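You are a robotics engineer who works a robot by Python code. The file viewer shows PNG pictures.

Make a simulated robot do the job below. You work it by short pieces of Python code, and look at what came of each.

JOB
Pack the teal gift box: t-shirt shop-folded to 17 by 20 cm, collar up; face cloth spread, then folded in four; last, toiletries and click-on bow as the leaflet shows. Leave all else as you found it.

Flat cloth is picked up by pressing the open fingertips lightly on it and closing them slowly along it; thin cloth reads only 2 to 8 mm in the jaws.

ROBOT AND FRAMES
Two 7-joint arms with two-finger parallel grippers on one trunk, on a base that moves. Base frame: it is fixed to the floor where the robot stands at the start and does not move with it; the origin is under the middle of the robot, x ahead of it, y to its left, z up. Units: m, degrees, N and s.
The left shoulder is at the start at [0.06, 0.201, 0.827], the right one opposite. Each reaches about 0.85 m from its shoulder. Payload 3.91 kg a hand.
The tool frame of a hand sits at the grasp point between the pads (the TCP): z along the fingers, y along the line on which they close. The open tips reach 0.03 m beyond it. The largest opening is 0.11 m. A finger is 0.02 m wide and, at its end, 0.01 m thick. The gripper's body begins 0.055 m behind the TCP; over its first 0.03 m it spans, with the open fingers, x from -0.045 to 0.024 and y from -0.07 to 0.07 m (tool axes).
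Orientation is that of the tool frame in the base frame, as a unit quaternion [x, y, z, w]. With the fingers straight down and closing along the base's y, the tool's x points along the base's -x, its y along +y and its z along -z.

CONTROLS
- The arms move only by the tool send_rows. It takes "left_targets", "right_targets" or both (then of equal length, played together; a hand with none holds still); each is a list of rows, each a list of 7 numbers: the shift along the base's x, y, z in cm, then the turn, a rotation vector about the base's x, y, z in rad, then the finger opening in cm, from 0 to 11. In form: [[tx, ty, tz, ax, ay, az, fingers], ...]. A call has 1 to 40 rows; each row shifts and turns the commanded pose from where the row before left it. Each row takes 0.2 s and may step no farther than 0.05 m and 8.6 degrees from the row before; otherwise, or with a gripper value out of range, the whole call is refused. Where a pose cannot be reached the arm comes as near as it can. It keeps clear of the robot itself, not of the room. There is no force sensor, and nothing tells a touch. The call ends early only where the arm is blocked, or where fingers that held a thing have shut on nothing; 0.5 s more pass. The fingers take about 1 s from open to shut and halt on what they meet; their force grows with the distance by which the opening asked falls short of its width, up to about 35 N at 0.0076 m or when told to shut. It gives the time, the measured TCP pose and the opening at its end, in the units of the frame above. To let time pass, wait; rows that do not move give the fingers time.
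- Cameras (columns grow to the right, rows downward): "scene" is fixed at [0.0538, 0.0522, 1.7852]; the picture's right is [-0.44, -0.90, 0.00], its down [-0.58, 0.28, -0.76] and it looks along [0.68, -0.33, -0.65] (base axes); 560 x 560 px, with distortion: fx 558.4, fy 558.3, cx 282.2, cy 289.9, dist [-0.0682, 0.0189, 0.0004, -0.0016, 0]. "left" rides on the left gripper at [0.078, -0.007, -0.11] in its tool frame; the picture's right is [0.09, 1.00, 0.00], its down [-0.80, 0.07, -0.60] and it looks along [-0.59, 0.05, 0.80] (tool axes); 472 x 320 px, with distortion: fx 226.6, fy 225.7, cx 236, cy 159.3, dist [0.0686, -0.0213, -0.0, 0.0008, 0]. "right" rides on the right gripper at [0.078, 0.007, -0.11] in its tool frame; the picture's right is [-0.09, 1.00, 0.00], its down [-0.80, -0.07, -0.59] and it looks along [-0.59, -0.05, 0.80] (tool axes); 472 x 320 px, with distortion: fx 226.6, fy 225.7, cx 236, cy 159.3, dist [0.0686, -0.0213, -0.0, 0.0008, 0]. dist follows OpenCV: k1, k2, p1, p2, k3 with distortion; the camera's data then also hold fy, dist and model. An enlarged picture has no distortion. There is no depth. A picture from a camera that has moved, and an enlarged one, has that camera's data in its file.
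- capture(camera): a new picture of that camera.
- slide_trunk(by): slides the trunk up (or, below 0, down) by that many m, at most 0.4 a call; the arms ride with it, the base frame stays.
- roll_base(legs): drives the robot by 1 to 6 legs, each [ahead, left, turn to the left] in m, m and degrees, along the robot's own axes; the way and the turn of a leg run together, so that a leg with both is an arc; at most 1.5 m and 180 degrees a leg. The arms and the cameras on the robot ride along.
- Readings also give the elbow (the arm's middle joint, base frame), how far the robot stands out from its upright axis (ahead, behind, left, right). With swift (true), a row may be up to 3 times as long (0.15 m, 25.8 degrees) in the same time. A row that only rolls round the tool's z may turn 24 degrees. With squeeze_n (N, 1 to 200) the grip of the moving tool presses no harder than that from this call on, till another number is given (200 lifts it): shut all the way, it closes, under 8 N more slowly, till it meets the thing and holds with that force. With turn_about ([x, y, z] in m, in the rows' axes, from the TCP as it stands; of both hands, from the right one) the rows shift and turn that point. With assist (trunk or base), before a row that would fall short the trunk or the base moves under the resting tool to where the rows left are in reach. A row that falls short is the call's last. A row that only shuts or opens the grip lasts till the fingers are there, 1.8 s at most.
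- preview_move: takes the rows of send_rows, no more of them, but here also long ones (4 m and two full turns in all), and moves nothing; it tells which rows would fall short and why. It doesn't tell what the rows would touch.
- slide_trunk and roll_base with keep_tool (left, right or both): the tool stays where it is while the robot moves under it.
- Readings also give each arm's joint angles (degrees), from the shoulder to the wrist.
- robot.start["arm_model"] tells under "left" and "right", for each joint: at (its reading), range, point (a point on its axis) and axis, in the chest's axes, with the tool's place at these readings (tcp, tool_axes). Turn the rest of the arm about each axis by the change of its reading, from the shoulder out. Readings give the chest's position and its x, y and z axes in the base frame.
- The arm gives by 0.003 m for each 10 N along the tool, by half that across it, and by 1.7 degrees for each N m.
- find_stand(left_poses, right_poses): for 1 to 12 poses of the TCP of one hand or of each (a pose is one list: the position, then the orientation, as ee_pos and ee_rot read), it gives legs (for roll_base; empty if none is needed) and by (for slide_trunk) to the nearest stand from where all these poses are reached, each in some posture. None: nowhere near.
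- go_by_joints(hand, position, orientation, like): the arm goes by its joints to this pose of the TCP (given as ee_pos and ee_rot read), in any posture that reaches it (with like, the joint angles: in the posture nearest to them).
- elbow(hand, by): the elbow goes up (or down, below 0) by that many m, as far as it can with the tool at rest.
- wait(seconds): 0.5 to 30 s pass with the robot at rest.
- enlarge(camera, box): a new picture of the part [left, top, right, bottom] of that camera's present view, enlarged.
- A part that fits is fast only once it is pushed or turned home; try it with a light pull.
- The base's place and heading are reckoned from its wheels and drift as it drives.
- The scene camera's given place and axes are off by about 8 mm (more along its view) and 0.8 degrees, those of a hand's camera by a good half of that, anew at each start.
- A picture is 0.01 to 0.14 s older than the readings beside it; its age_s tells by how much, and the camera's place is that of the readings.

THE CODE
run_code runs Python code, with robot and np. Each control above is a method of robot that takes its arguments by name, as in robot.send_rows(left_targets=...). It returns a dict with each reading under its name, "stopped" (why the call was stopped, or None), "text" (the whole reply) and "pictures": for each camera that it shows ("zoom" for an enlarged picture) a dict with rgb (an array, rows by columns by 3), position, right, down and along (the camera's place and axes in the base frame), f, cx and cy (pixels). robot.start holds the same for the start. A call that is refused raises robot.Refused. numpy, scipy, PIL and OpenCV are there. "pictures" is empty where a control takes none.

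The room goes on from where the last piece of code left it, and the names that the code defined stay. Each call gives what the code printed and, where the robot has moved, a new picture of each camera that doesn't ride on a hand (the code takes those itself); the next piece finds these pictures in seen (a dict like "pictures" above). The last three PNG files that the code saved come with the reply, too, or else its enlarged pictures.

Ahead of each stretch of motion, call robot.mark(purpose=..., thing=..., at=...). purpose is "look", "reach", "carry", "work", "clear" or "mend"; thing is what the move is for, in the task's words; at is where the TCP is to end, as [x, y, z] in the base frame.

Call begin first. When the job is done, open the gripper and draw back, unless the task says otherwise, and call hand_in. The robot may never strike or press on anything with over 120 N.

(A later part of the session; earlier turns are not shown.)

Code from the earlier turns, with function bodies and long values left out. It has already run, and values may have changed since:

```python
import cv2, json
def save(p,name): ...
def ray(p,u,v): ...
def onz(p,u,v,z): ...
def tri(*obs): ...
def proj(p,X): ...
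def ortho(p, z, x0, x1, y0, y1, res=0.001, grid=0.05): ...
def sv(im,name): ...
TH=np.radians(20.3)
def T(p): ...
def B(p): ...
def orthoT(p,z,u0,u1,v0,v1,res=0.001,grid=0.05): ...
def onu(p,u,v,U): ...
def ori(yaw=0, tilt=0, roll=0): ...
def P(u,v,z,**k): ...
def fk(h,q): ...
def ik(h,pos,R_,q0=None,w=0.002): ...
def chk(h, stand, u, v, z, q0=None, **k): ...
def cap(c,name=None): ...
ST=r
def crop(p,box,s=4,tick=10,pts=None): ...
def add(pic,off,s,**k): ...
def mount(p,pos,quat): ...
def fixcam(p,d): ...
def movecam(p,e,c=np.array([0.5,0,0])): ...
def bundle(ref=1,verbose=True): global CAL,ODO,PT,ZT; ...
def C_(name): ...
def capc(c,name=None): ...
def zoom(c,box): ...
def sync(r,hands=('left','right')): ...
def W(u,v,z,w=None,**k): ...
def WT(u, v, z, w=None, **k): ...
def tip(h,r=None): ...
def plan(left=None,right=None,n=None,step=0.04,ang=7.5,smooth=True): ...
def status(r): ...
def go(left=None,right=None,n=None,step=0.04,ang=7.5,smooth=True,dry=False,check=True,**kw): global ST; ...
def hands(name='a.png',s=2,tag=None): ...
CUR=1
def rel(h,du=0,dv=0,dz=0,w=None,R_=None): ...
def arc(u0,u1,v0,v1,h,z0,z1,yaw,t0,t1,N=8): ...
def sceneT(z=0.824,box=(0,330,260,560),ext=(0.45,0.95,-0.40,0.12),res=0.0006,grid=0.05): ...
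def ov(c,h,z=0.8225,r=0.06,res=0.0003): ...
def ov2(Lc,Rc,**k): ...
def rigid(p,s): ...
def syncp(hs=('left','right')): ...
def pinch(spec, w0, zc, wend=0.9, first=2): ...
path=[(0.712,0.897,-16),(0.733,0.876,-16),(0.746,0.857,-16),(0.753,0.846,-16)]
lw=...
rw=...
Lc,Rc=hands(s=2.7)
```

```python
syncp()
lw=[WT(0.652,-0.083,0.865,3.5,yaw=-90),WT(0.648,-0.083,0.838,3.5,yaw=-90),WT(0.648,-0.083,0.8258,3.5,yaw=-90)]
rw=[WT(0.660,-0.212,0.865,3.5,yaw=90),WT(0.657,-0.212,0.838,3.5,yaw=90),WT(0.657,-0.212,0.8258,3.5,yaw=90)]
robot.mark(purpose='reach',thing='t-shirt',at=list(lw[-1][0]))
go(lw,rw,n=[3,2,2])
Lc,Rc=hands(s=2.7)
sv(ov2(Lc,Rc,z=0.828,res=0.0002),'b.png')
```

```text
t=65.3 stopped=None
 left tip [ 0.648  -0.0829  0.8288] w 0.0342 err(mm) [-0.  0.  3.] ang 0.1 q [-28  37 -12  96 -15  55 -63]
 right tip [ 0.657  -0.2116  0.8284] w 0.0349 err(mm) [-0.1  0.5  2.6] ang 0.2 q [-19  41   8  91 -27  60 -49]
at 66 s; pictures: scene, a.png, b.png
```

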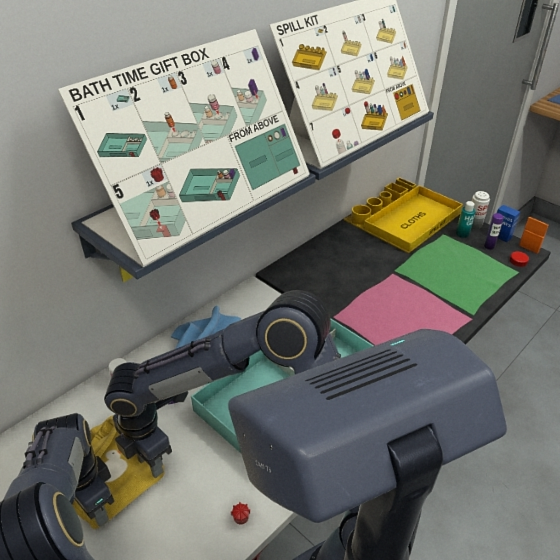

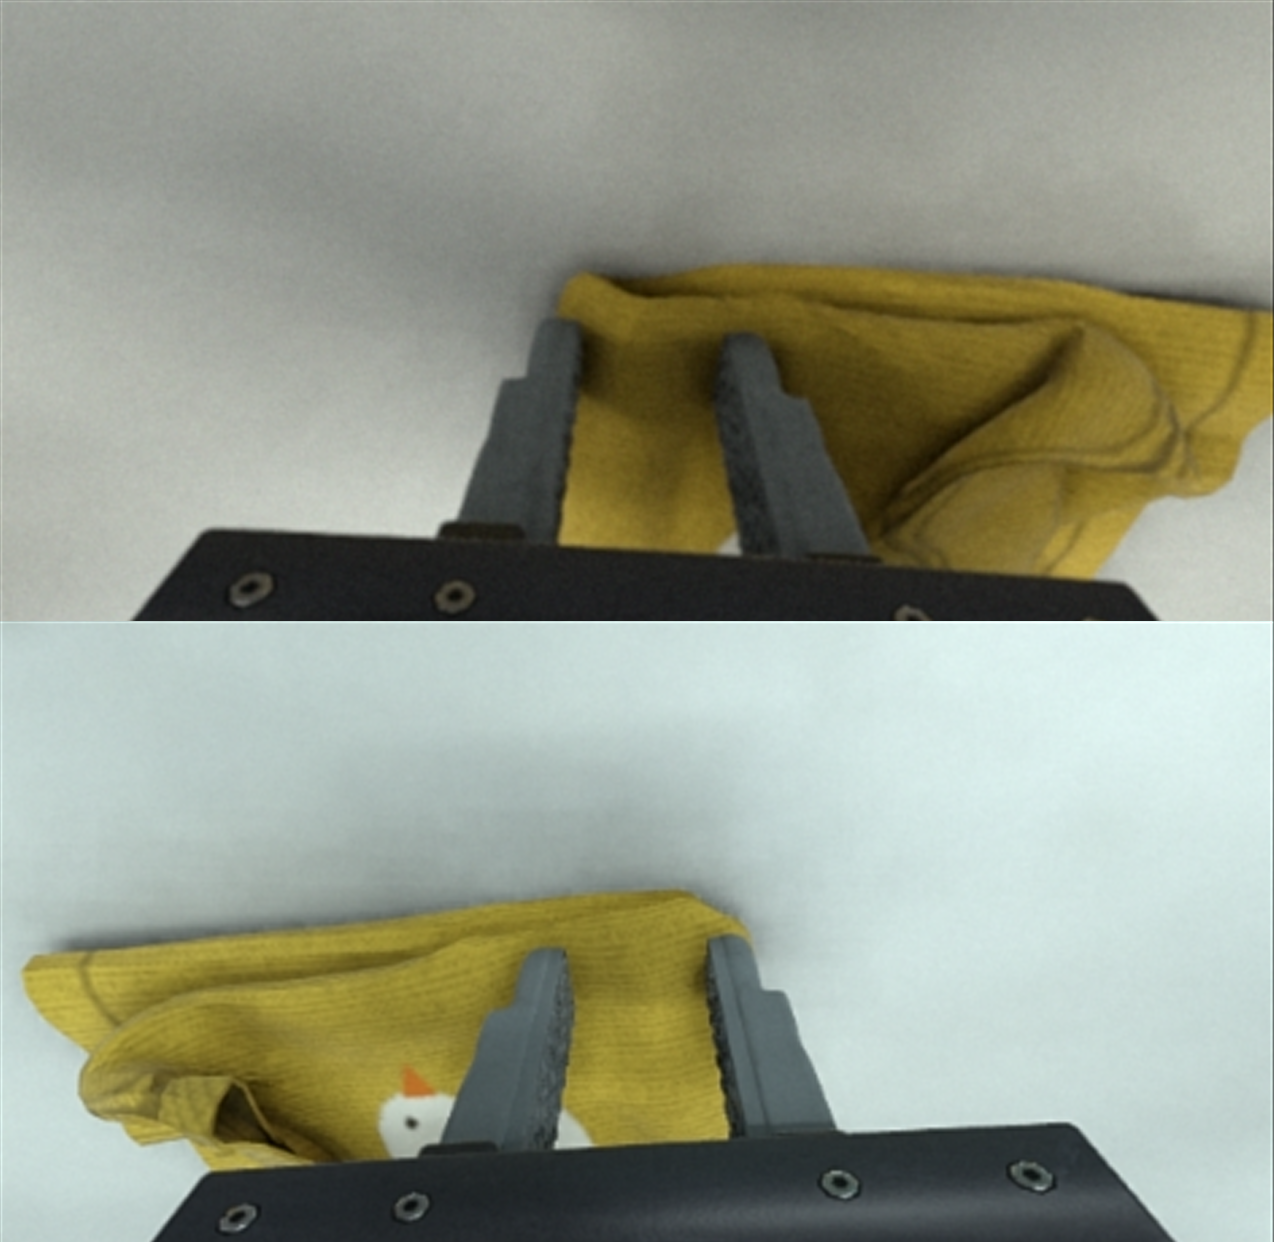

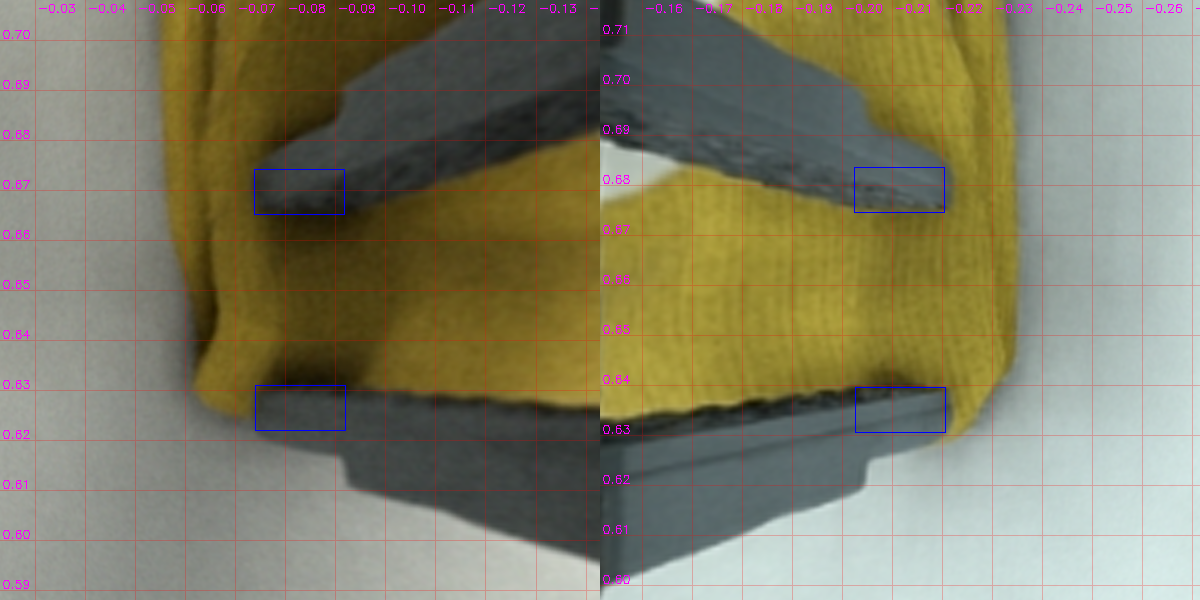

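```python
def closing(spec,w0,wend=0.9):
    ws=list(np.arange(w0-0.45,wend+0.2,-0.45));out={}
    for h,dv in spec.items():
        dv=np.array(dv,float);L_=[rel(h,*(dv*0.001),0,w0)]
        for w in ws: L_.append(rel(h,*(dv*(w0-w+0.1)/200),0,w))
        e=dv*(w0-wend)/200
        L_+=[rel(h,*e,0.0002,0.4),rel(h,*e,0.0005,0),rel(h,*e,0.0005,0),rel(h,*e,0.0005,0)]
        out[h]=L_
    return go(out.get('left'),out.get('right'),n=[1]*len(L_),smooth=False)
robot.mark(purpose='reach',thing='t-shirt',at=list(rel('left',0.013)[0]))
closing({'left':(1,0),'right':(1,0)},3.5,1.0)
Lc,Rc=hands(s=2.7)
```

```text
t=73.2 stopped=None
 left tip [ 0.66   -0.0829  0.8292] w 0.0064 err(mm) [-0.4  0.2  2.9] ang 0.2 q [-27  38 -12  93 -14  56 -64]
 right tip [ 0.6688 -0.2106  0.8294] w 0.0064 err(mm) [-0.7  1.3  3.1] ang 0.2 q [-18  43   8  88 -27  61 -50]
at 73 s; pictures: scene, a.png
```

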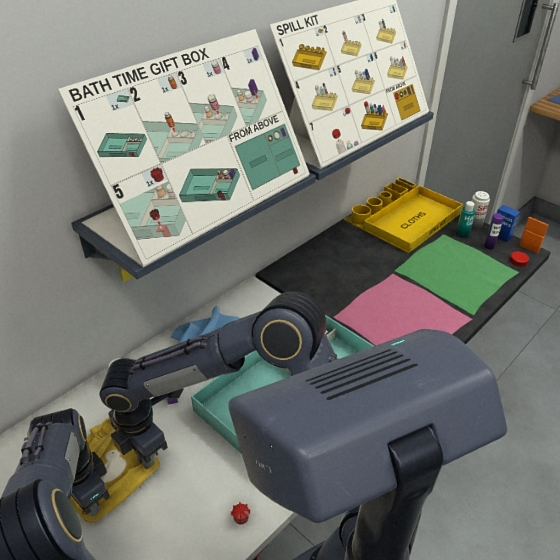

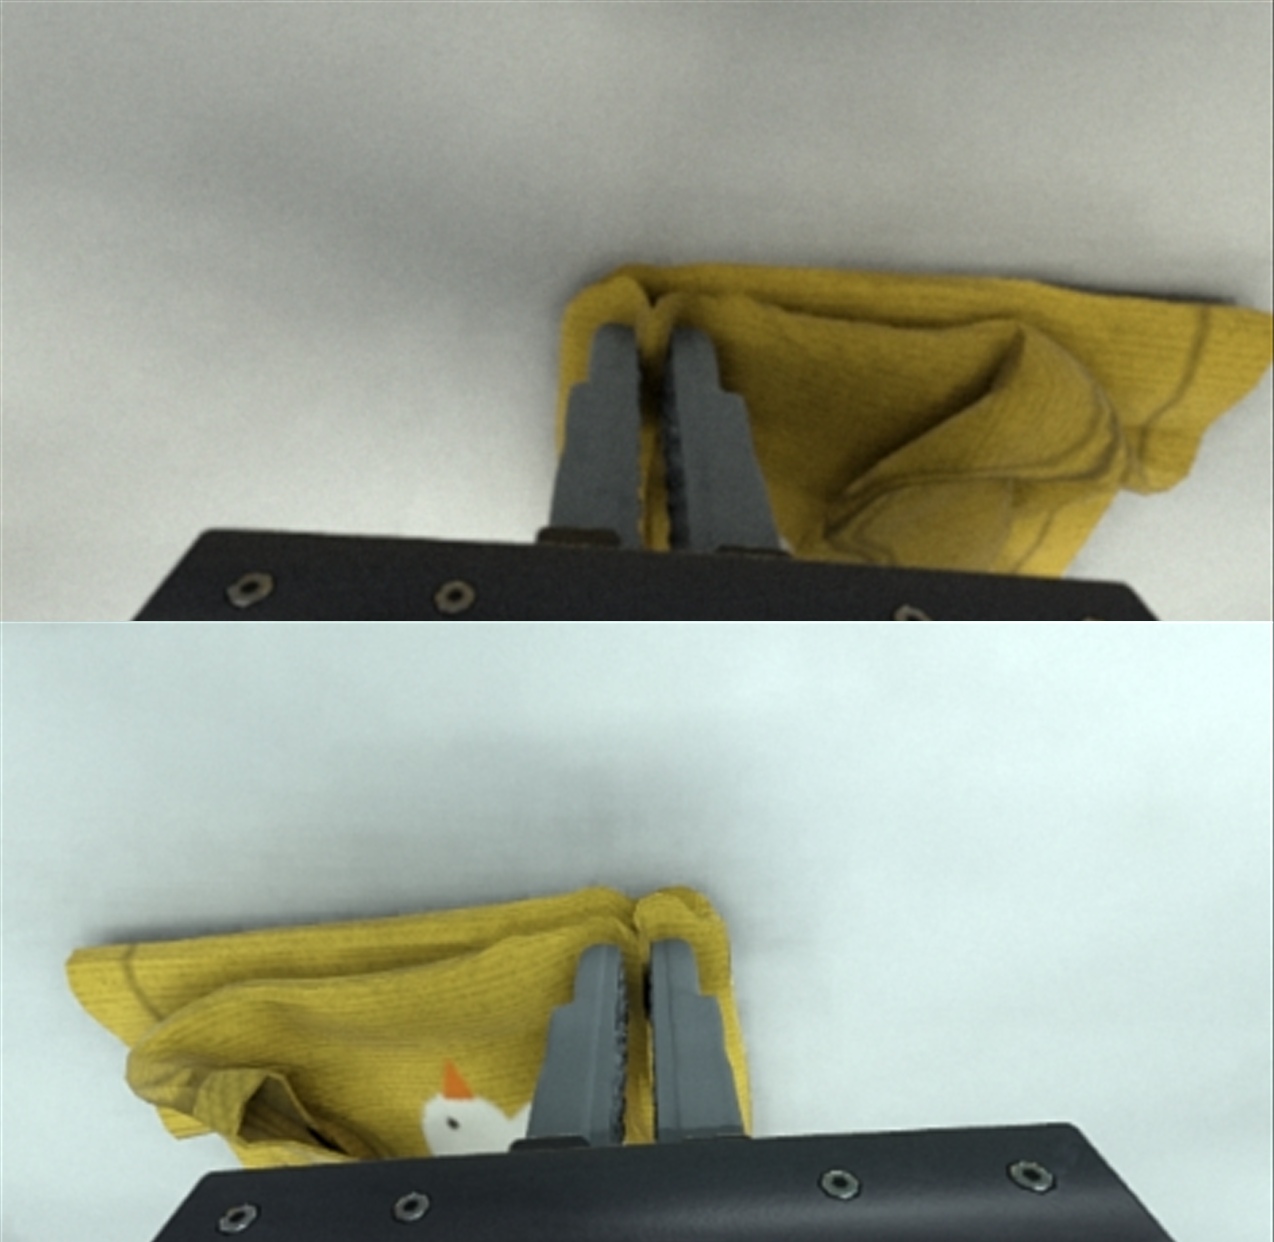

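```python
path=[(0.668,0.86,3),(0.685,0.93,14),(0.685,1.02,28),(0.665,1.10,35)]
lw=[WT(u-0.004*(z<0.9),-0.0825,z,yaw=-90,tilt=t) for u,z,t in path]
rw=[WT(u+0.004*(z<0.9),-0.2125,z,yaw=90,tilt=t) for u,z,t in path]
robot.mark(purpose='carry',thing='t-shirt',at=list(WT(0.507,-0.397,0.845,yaw=-90)[0]))
go(lw,rw,n=[3,3,4,4])
Lc,Rc=hands(s=2.7)
save(robot.enlarge(camera='scene',box=[0,300,260,560])['pictures']['zoom'],'b.png')
```

```text
t=76.6 stopped=None
 left tip [ 0.666  -0.0822  1.1004] w 0.0060 err(mm) [1.2 0.2 0.5] ang 0.5 q [-49  10 -14  90 -36  64 -49]
 right tip [ 0.6659 -0.2122  1.1003] w 0.0041 err(mm) [0.9 0.4 0.3] ang 0.1 q [-36  15   9  87 -43  69 -40]
at 79 s; pictures: scene, a.png, b.png
```

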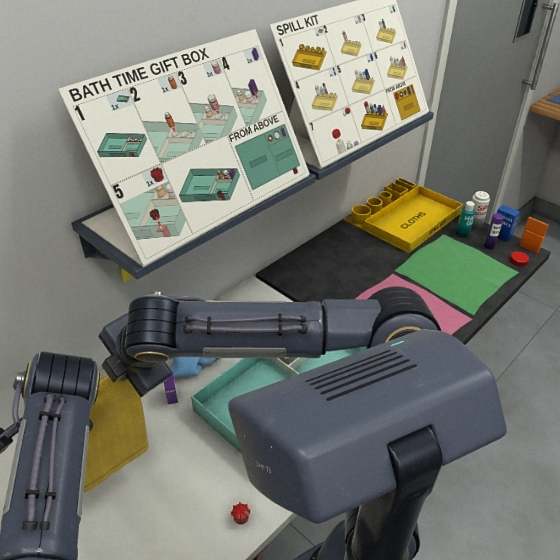

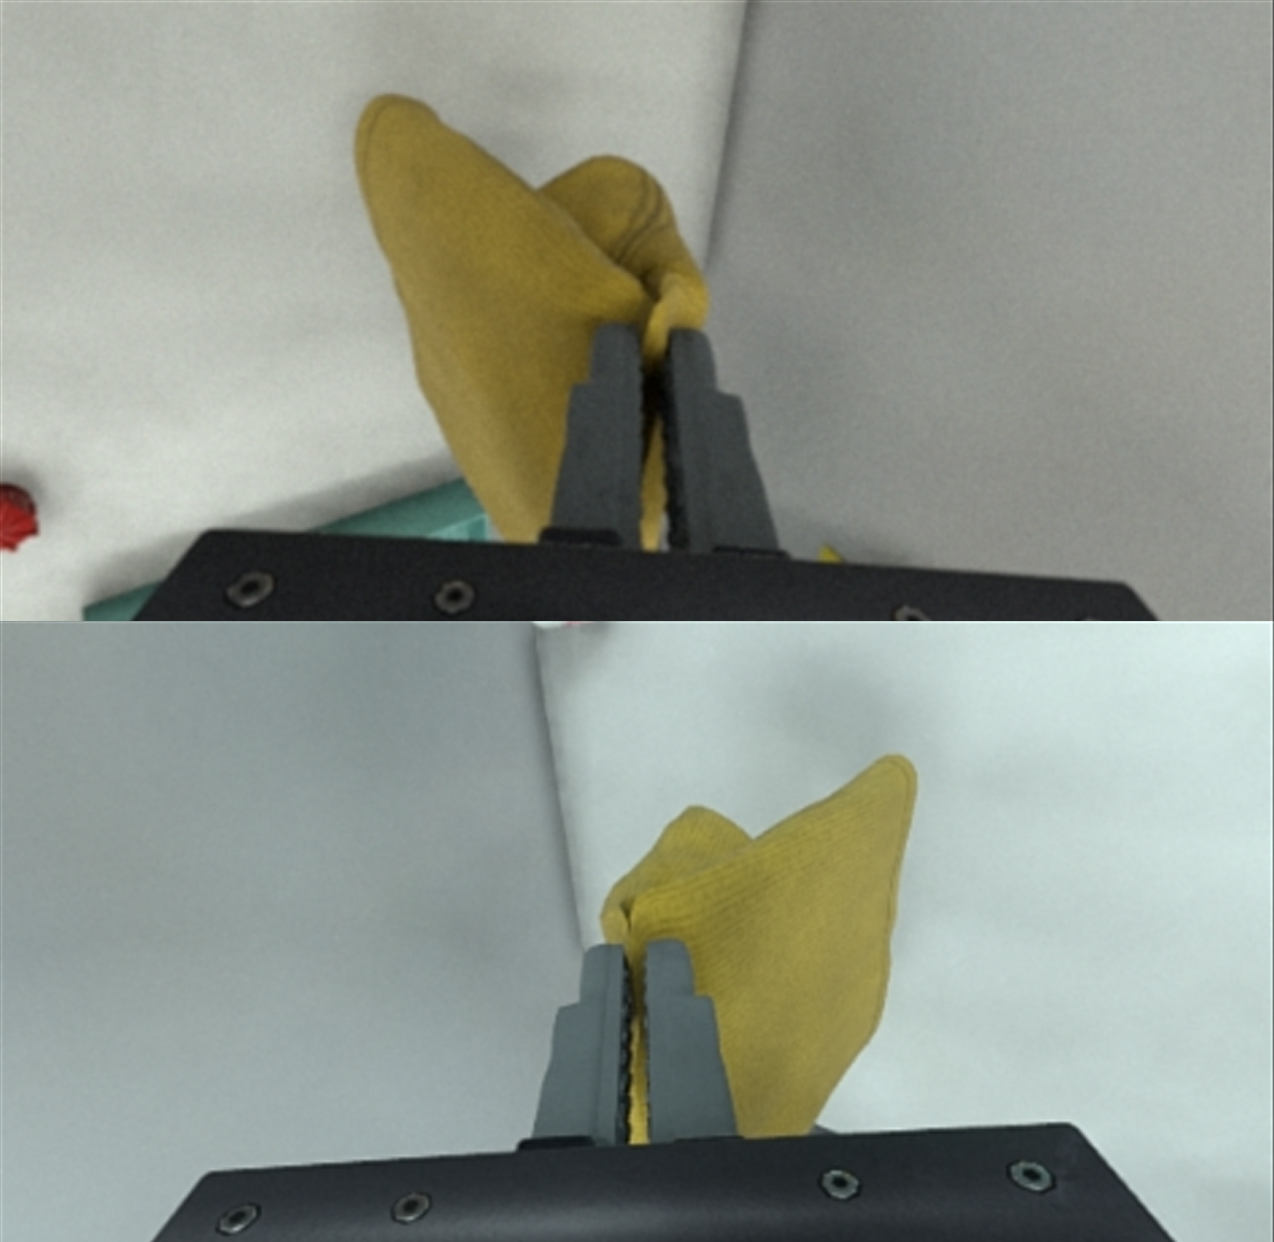

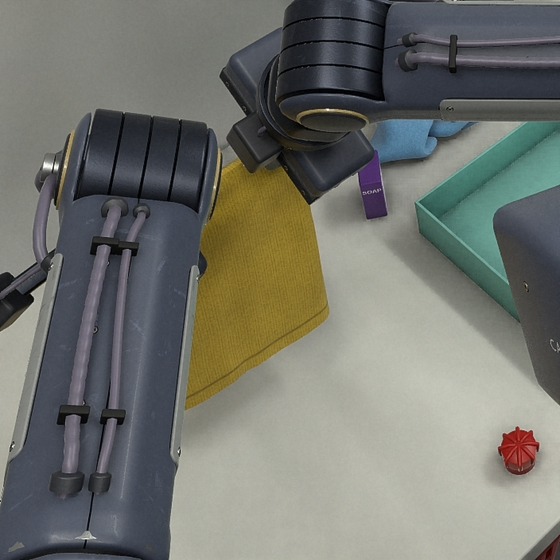

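```python
Zs=zoom('scene',[0,300,260,560])
X,e=tri((Zs,328,316),(Rc,905/2.7,762/2.7-230));print('hem right corner',T(X),e)
def onv(p,u,v,V):
    o,d=ray(p,u,v); n=np.array([-np.sin(TH),np.cos(TH),0]); return o+d*(V-o@n)/(d@n)
print('hem left',T(onv(Lc,385/2.7,97/2.7,-0.062)),'shoulder left',T(onv(Lc,610/2.7,157/2.7,-0.07)),'shoulder right',T(onv(Rc,697/2.7,806/2.7-230,-0.225)))
print('wall',T(onz(Lc,745/2.7,20/2.7,0.82)),T(onz(Rc,545/2.7,700/2.7-230,0.82)))
Sc=C_('S0')
a=onu(Sc,72,221,0.942); print('shelf wall corner',T(a),'front',T(onz(Sc,136,271,a[2])),T(onz(Sc,315,174,a[2])))
Rt=ori(yaw=90,tilt=35);p=np.array(ST['right_ee_pos'])
for q_ in([0.024,-0.07,-0.055],[0.024,-0.07,-0.085],[0.024,-0.065,-0.12],[0.024,0.07,-0.055],[0.1,0,-0.11],[0,-0.06,-0.205]):print(q_,T(p+Rt.apply(q_)))
```

```text
hem right corner [ 0.6618 -0.2176  0.8712] [0.0046, 0.0046]
hem left [ 0.6724 -0.062   0.8822] shoulder left [ 0.7385 -0.07    0.9684] shoulder right [ 0.7071 -0.225   0.9982]
wall [ 0.9443 -0.0292  0.82  ] [ 0.9407 -0.2335  0.82  ]
shelf wall corner [ 0.942  -0.3103  1.2087] front [ 0.7336 -0.3093  1.2087] [ 0.7387 -0.7539  1.2087]
[0.024, -0.07, -0.055] [ 0.6745 -0.2361  1.2101]
[0.024, -0.07, -0.085] [ 0.6573 -0.2361  1.2347]
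[0.024, -0.065, -0.12] [ 0.6331 -0.2361  1.2605]
[0.024, 0.07, -0.055] [ 0.5598 -0.2361  1.1298]
[0.1, 0, -0.11] [ 0.5856 -0.3121  1.215 ]
[0, -0.06, -0.205] [ 0.5803 -0.2121  1.3272]
at 80 s; pictures: 178_zoom.png
```

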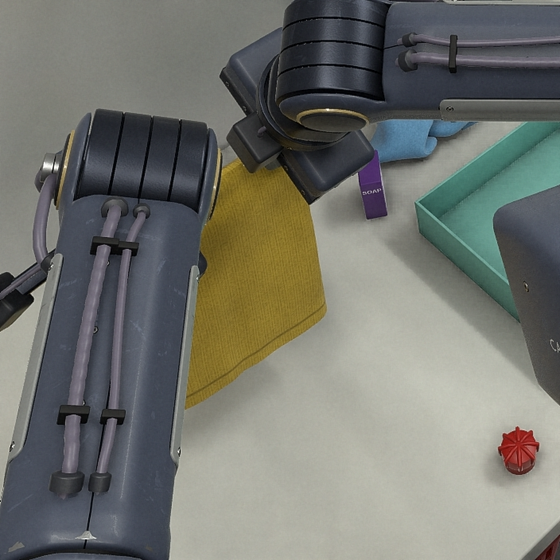

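```python
Zs=zoom('scene',[70,390,180,500]);save(Zs,'a.png')
Lc,Rc=hands('b.png',s=2.7)
```

```text
at 80 s; pictures: a.png, b.png
```

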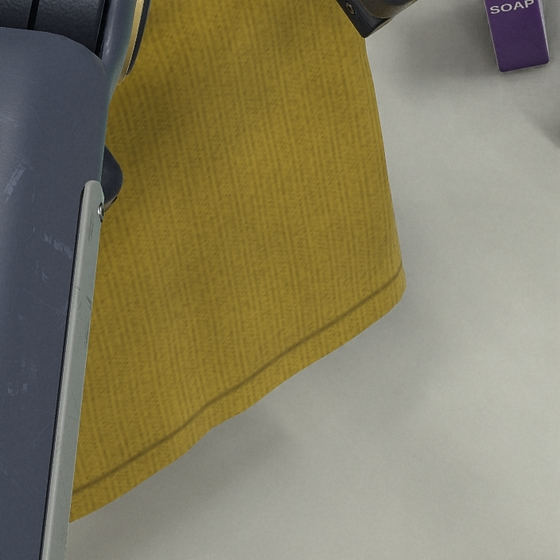

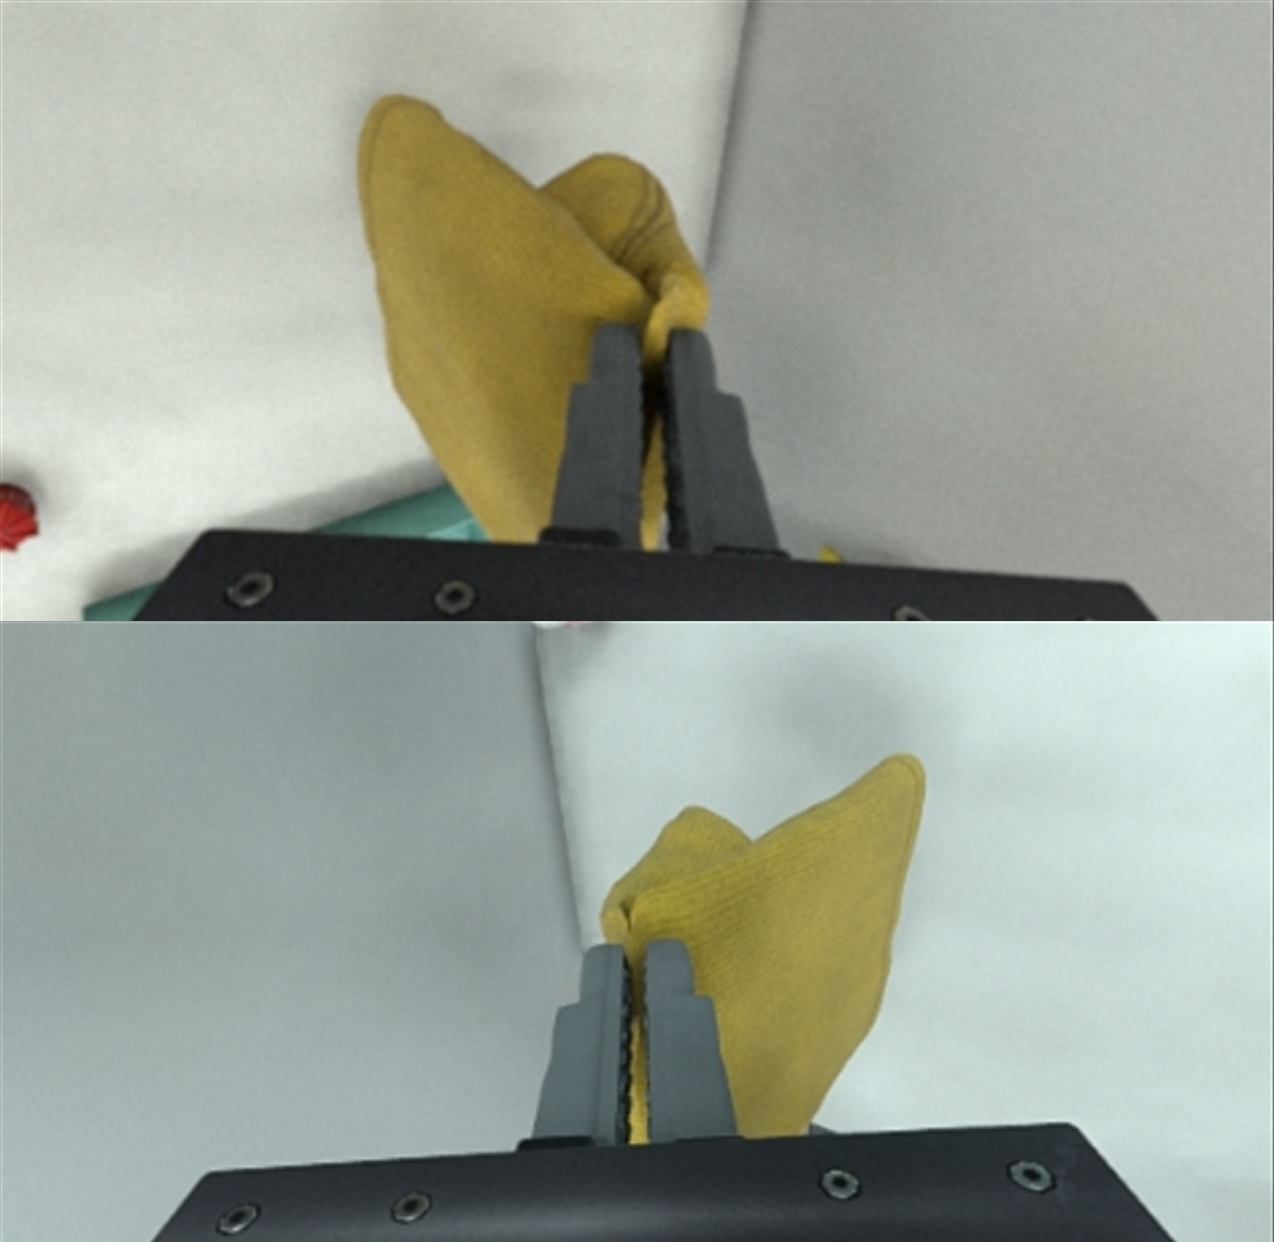

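```python
for pr_ in [(920,765),(925,790),(921,820)]:
    X,e=tri((Zs,402,300),(Rc,pr_[0]/2.7,pr_[1]/2.7-230));print('hem right',T(X),e)
for pr_ in [(885,1000),(879,1022)]:
    X,e=tri((Zs,215,430),(Rc,pr_[0]/2.7,pr_[1]/2.7-230));print('hem kink',T(X),e)
X,e=tri((Lc,392/2.7,378/2.7),(Rc,881/2.7,1015/2.7-230));print('kink L-R',T(X),e)
for zz in(0.88,0.90,0.92):
    print(zz,[tuple(T(onz(Zs,u,v,zz))[:2]) for u,v in[(402,300),(215,430),(75,520)]])
    print('  L',[tuple(T(onz(Lc,u/2.7,v/2.7,zz))[:2]) for u,v in[(390,97),(360,150),(392,378)]],'\n  R',[tuple(T(onz(Rc,u/2.7,v/2.7-230,zz))[:2]) for u,v in[(905,755),(925,790),(881,1015)]])
for zz in(0.92,0.94,0.96): print('shoulders',zz,T(onz(Lc,610/2.7,154/2.7,zz)),T(onz(Rc,697/2.7,806/2.7-230,zz)))
```

```text
hem right [ 0.656  -0.2158  0.878 ] [0.0012, 0.0012]
hem right [ 0.6467 -0.2105  0.8946] [0.0028, 0.0028]
hem right [ 0.6396 -0.2045  0.9107] [0.0062, 0.0062]
hem kink [ 0.6331 -0.1249  0.9307] [0.0085, 0.0085]
hem kink [ 0.6284 -0.1218  0.9432] [0.0116, 0.0116]
kink L-R [ 0.63   -0.1434  0.9828] [0.0, 0.0]
0.88 [(np.float64(0.6535), np.float64(-0.2159)), (np.float64(0.657), np.float64(-0.1375)), (np.float64(0.6619), np.float64(-0.0841))]
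  L [(np.float64(0.6752), np.float64(-0.0624)), (np.float64(0.658), np.float64(-0.0839)), (np.float64(0.6528), np.float64(-0.2072))] 
  R [(np.float64(0.6639), np.float64(-0.2195)), (np.float64(0.6521), np.float64(-0.2048)), (np.float64(0.652), np.float64(-0.0771))]
0.9 [(np.float64(0.6405), np.float64(-0.2104)), (np.float64(0.644), np.float64(-0.1337)), (np.float64(0.6487), np.float64(-0.0815))]
  L [(np.float64(0.6694), np.float64(-0.0588)), (np.float64(0.6533), np.float64(-0.0791)), (np.float64(0.6484), np.float64(-0.1948))] 
  R [(np.float64(0.6589), np.float64(-0.2238)), (np.float64(0.6478), np.float64(-0.21)), (np.float64(0.6477), np.float64(-0.09))]
0.92 [(np.float64(0.6276), np.float64(-0.205)), (np.float64(0.6309), np.float64(-0.13)), (np.float64(0.6356), np.float64(-0.079))]
  L [(np.float64(0.6636), np.float64(-0.0553)), (np.float64(0.6485), np.float64(-0.0742)), (np.float64(0.644), np.float64(-0.1824))] 
  R [(np.float64(0.6539), np.float64(-0.2281)), (np.float64(0.6436), np.float64(-0.2151)), (np.float64(0.6434), np.float64(-0.1029))]
shoulders 0.92 [ 0.7704 -0.0817  0.92  ] [ 0.7532 -0.2009  0.92  ]
shoulders 0.94 [ 0.7571 -0.0764  0.94  ] [ 0.7414 -0.2071  0.94  ]
shoulders 0.96 [ 0.7438 -0.071   0.96  ] [ 0.7296 -0.2132  0.96  ]
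at 80 s; pictures: none, as the robot has not moved
```

```python
def roll(legs,**k):
    global ST,CUR
    r=robot.roll_base(legs=legs,**k);ST=r
    print(r['stopped'],r['robot x, y, heading'],T(r['robot x, y, heading'][:2]))
    sync(r);CUR+=1;status(r);return r
roll([[-0.002,-0.19,0]])
lw=[WT(0.675,-0.385,1.095,yaw=-90,tilt=35),WT(0.69,-0.397,1.068,yaw=-90,tilt=35)]
rw=[WT(0.675,-0.515,1.095,yaw=90,tilt=35),WT(0.69,-0.527,1.068,yaw=90,tilt=35)]
go(lw,rw,n=[5,3])
robot.wait(seconds=0.8)
Lc,Rc=hands(s=2.7,tag='7')
save(robot.enlarge(camera='scene',box=[140,250,340,450])['pictures']['zoom'],'b.png')
```

```text
None [0.2947, -0.2782, 20.6] [ 0.1799 -0.3632]
t=81.5 stopped=None
 left tip [ 0.6638 -0.2758  1.1005] w 0.0060 err(mm) [0. 0. 0.] ang 0.0 q [-50  10 -14  90 -36  64 -48]
 right tip [ 0.6643 -0.4057  1.0997] w 0.0041 err(mm) [0. 0. 0.] ang 0.0 q [-36  15   9  88 -43  68 -39]
t=84.2 stopped=None
 left tip [ 0.6897 -0.3971  1.0673] w 0.0060 err(mm) [-0.3 -0.2 -0.7] ang 0.3 q [-53  28 -10  80 -37  63 -37]
 right tip [ 0.6896 -0.5275  1.0676] w 0.0041 err(mm) [-0.4 -0.5 -0.4] ang 0.0 q [-22   6   2  96 -37  56 -57]
at 87 s; pictures: scene, a.png, b.png
```

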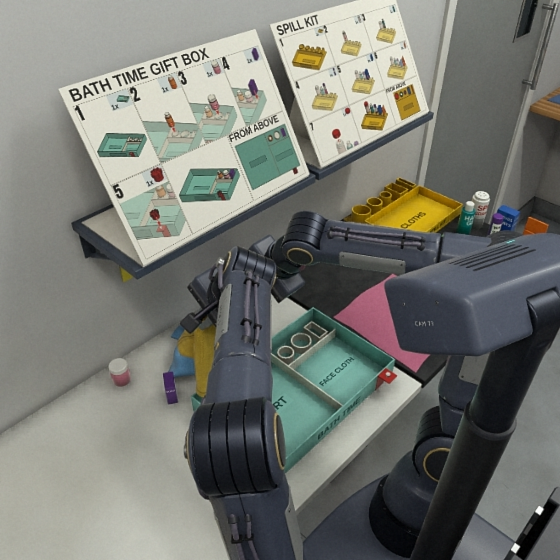

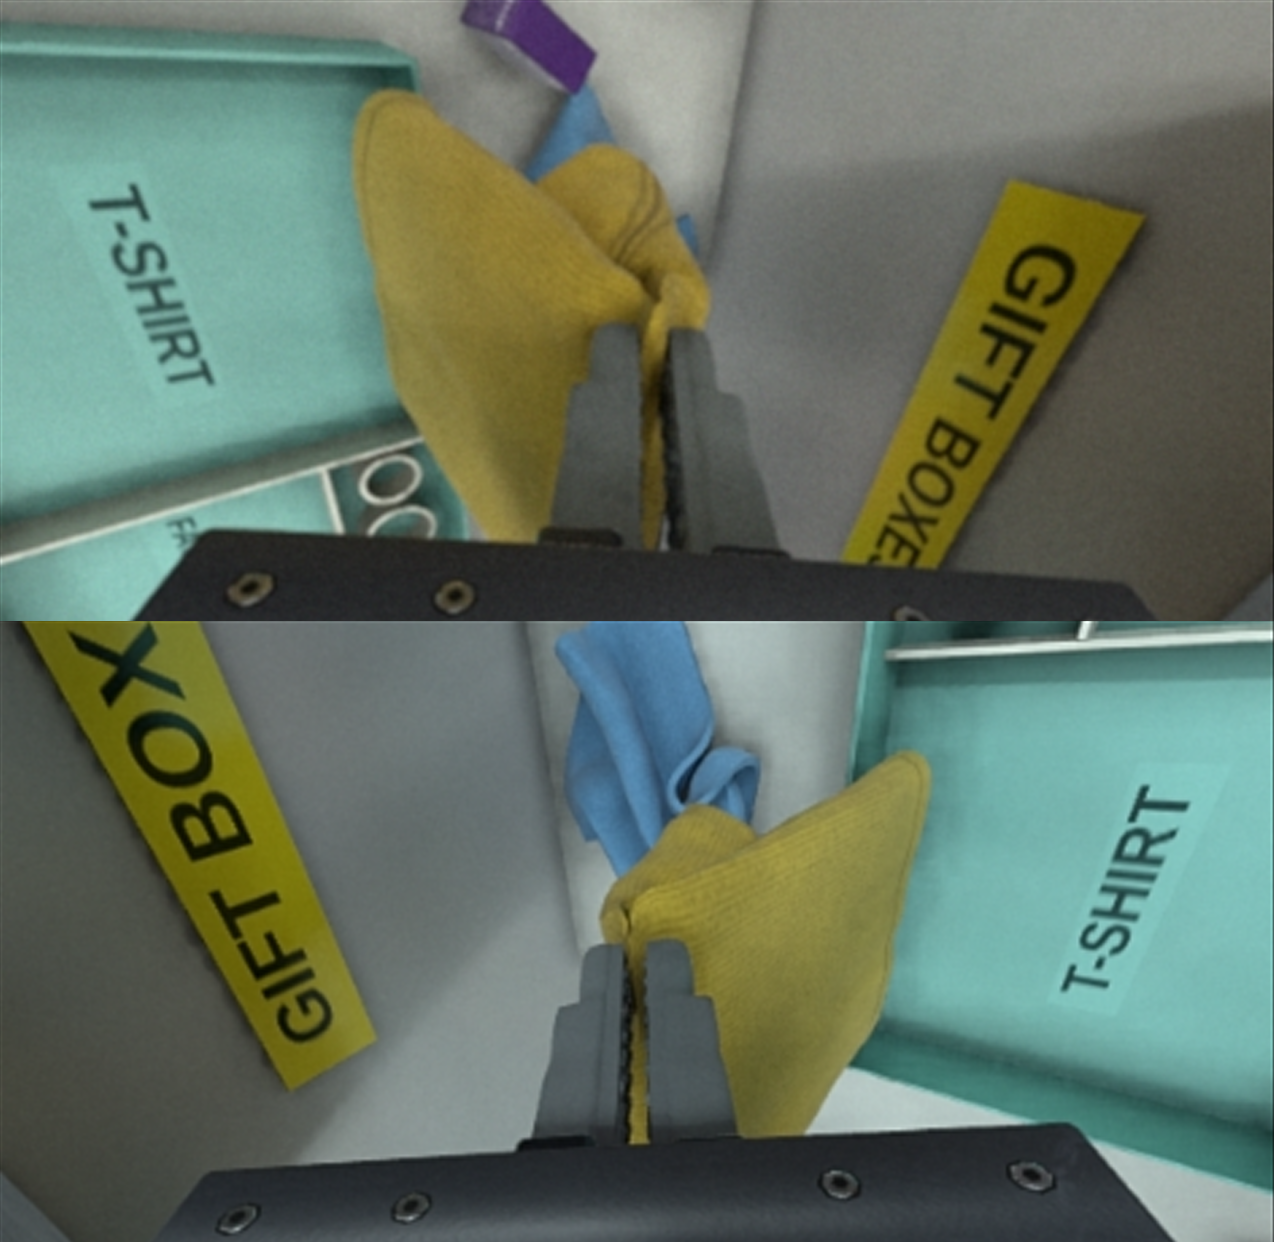

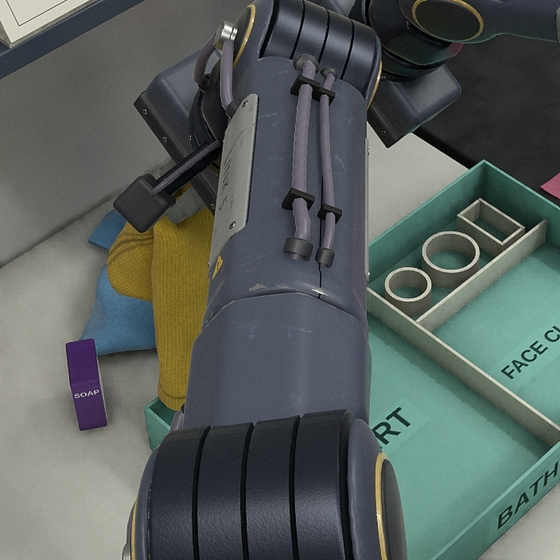

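```python
print('db',T(onz(Rc,885/2.7,655/2.7-230,PT['db'][2])),T(PT['db']))
print('r1',T(onz(Lc,389/2.7,481/2.7,PT['r1'][2])),T(PT['r1']))
print('Lk',T(onz(Lc,414/2.7,64/2.7,0.869)),T(onz(Rc,846/2.7,1068/2.7-230,0.869)),T(PT['Lk']))
print('divider',T(onz(Rc,1270/2.7,637/2.7-230,0.852)),T(onz(Lc,5/2.7,562/2.7,0.852)))
Zs=zoom('scene',[160,310,250,410]);save(Zs,'a.png')
a=robot.enlarge(camera='left',box=[170,35,290,135])['pictures']['zoom']['rgb'];b=robot.enlarge(camera='right',box=[200,40,320,140])['pictures']['zoom']['rgb']
sv(cv2.resize(np.hstack([a,b]).astype(np.uint8),None,fx=1.5,fy=1.5,interpolation=cv2.INTER_CUBIC),'b.png')
```

```text
db [ 0.7035 -0.5741  0.8511] [ 0.702  -0.5663  0.8511]
r1 [ 0.668  -0.6019  0.8433] [ 0.6688 -0.5975  0.8433]
Lk [ 0.7059 -0.3616  0.869 ] [ 0.6859 -0.3619  0.869 ] [ 0.7052 -0.3571  0.8691]
divider [ 0.5791 -0.5739  0.852 ] [ 0.4988 -0.5716  0.852 ]
at 87 s; pictures: a.png, b.png
```

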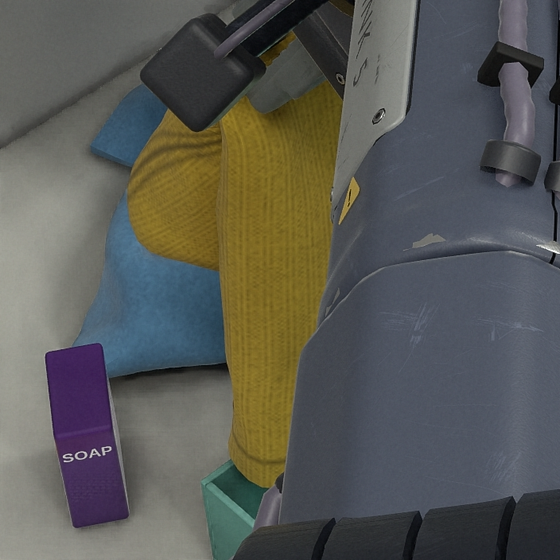

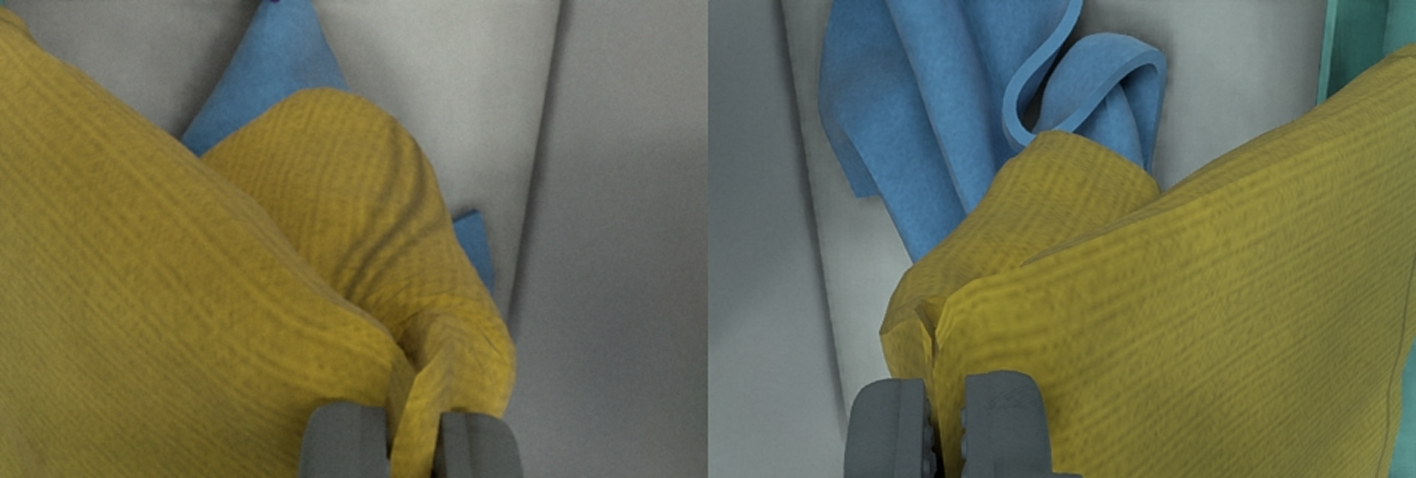

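```python
for a in [(128,215),(140,245),(175,262)]:
  for b in [(610,145),(570,160)]:
    X,e=tri((Zs,*a),(Lc,b[0]/2.7,b[1]/2.7));print(a,b,T(X),e)
for a in [(232,462),(255,485)]:
  for b in [(385,90),(360,115)]:
    X,e=tri((Zs,*a),(Lc,b[0]/2.7,b[1]/2.7));print('hem',a,b,T(X),e)
```

```text
(128, 215) (610, 145) [ 0.7438 -0.3702  0.9688] [0.0029, 0.0029]
(128, 215) (570, 160) [ 0.714  -0.3608  0.9987] [0.0098, 0.0098]
(140, 245) (610, 145) [ 0.7653 -0.3816  0.9304] [0.0014, 0.0014]
(140, 245) (570, 160) [ 0.7385 -0.3749  0.954 ] [0.0072, 0.0072]
(175, 262) (610, 145) [ 0.7566 -0.3834  0.9316] [0.0085, 0.0085]
(175, 262) (570, 160) [ 0.7465 -0.3855  0.9316] [0.0005, 0.0005]
hem (232, 462) (385, 90) [ 0.6901 -0.3653  0.8845] [0.0041, 0.0041]
hem (232, 462) (360, 115) [ 0.678  -0.3653  0.8987] [0.0106, 0.0106]
hem (255, 485) (385, 90) [ 0.6955 -0.3727  0.8588] [0.0004, 0.0004]
hem (255, 485) (360, 115) [ 0.6834 -0.3734  0.872 ] [0.0075, 0.0075]
at 87 s; pictures: none, as the robot has not moved
```

```python
vl,vr=-0.407,-0.537
path=[(0.708,1.048,35),(0.706,1.036,35),(0.682,1.024,35),(0.655,1.006,35),(0.625,0.980,34),(0.595,0.950,31),(0.565,0.918,26),(0.538,0.885,18),(0.518,0.860,10),(0.508,0.843,6)]
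lw=[WT(u,vl,z,yaw=-90,tilt=t) for u,z,t in path];rw=[WT(u,vr,z,yaw=90,tilt=t) for u,z,t in path]
go(lw,rw,n=[2,2,1,1,1,1,2,2,2,2],dry=True)
go(lw[:7],rw[:7],n=[2,2,1,1,1,1,2])
Lc,Rc=hands(s=2.7)
save(robot.enlarge(camera='scene',box=[160,290,360,490])['pictures']['zoom'],'b.png')
```

```text
16 rows; every row is in reach
t=89.1 stopped=None
 left tip [ 0.5647 -0.4075  0.918 ] w 0.0060 err(mm) [-0.4 -0.4 -0.1] ang 0.2 q [-62  26 -11 110 -38  48 -16]
 right tip [ 0.5645 -0.5375  0.9184] w 0.0041 err(mm) [-0.5 -0.5  0.4] ang 0.1 q [-20  -3   1 129 -41  43 -45]
at 89 s; pictures: scene, a.png, b.png
```

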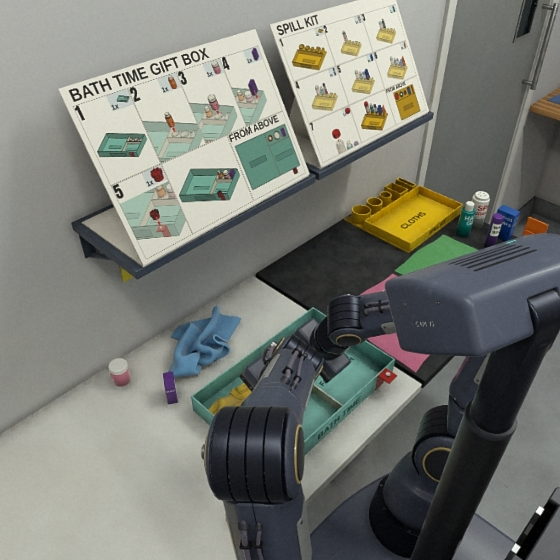

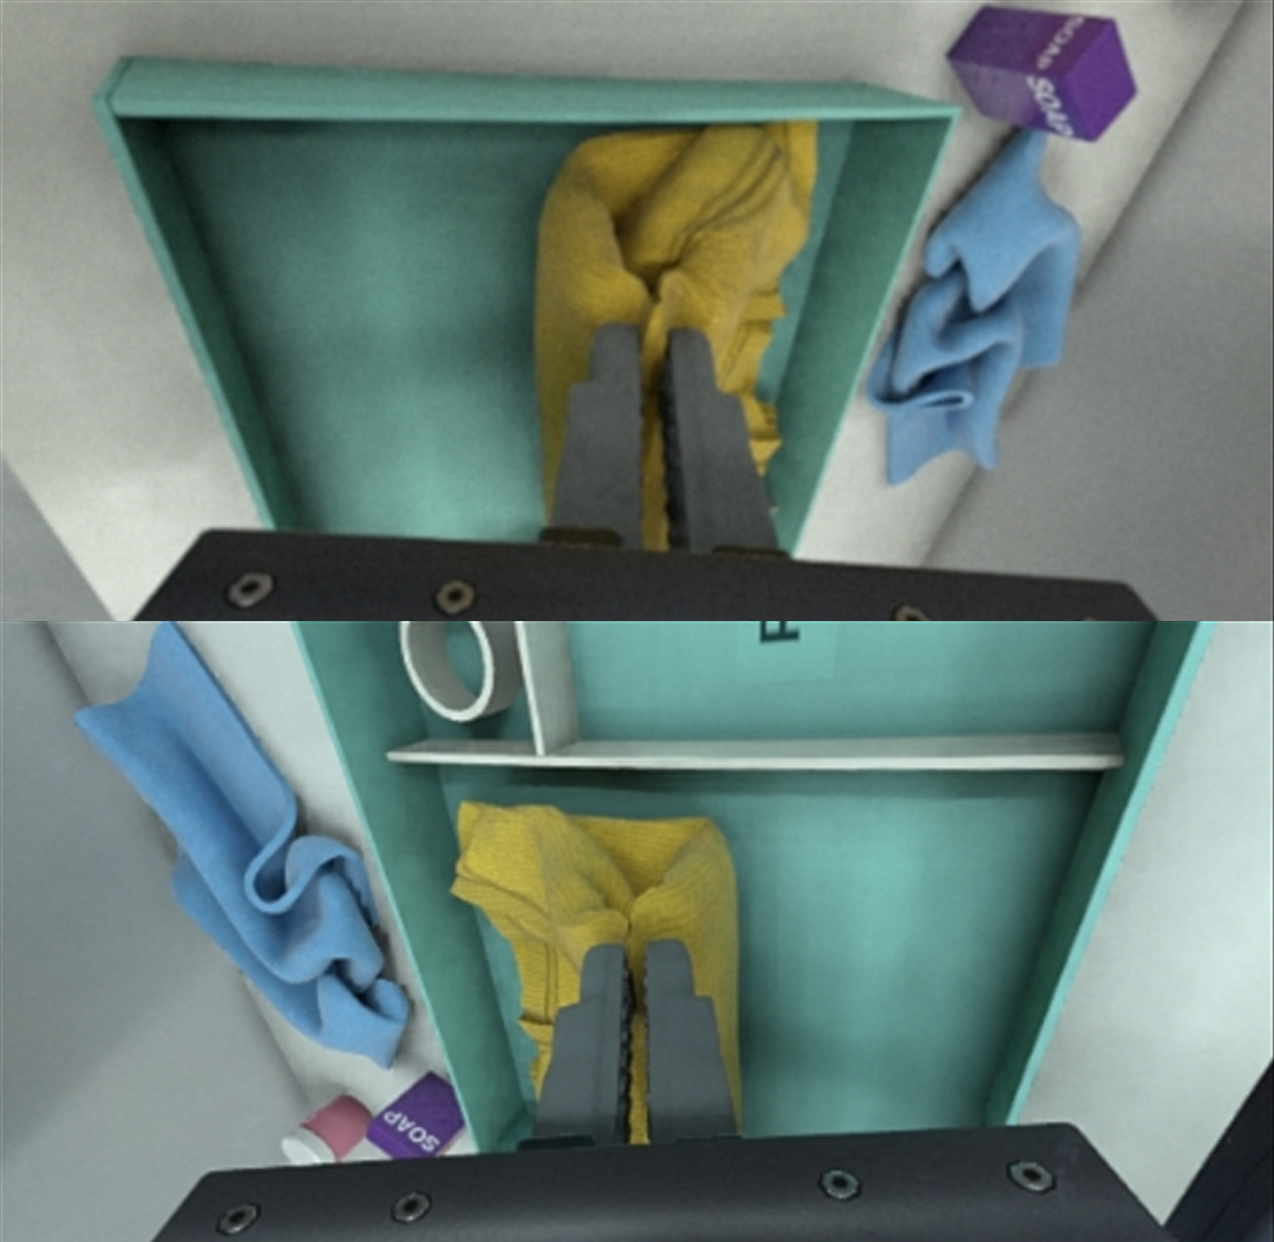

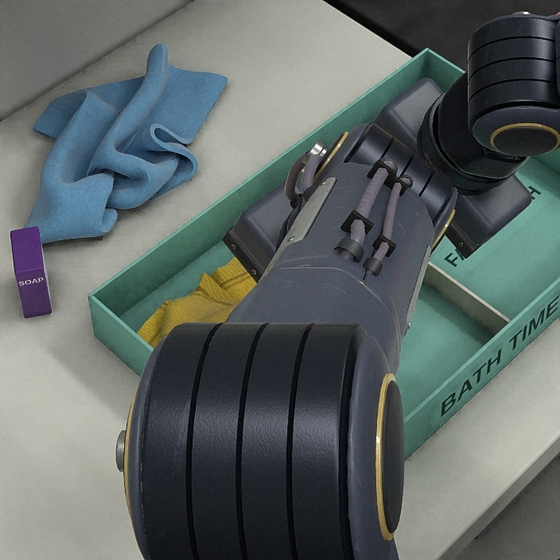

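```python
sv(np.hstack([orthoT(Lc,0.828,0.45,0.75,-0.6,-0.33,res=0.0005),orthoT(Rc,0.828,0.45,0.75,-0.6,-0.33,res=0.0005)]),'a.png')
a=robot.enlarge(camera='left',box=[190,30,330,200])['pictures']['zoom']['rgb'];b=robot.enlarge(camera='right',box=[150,50,290,200])['pictures']['zoom']['rgb']
sv(cv2.resize(np.hstack([a[:319],b[:319]]).astype(np.uint8),None,fx=1.5,fy=1.5,interpolation=cv2.INTER_CUBIC),'b.png')
print('near wall rim',T(onz(Lc,108/2.7,112/2.7,0.869)),T(onz(Rc,1140/2.7,765/2.7-230,0.869)))
```

```text
near wall rim [ 0.4667 -0.363   0.869 ] [ 0.4686 -0.5775  0.869 ]
at 89 s; pictures: a.png, b.png
```

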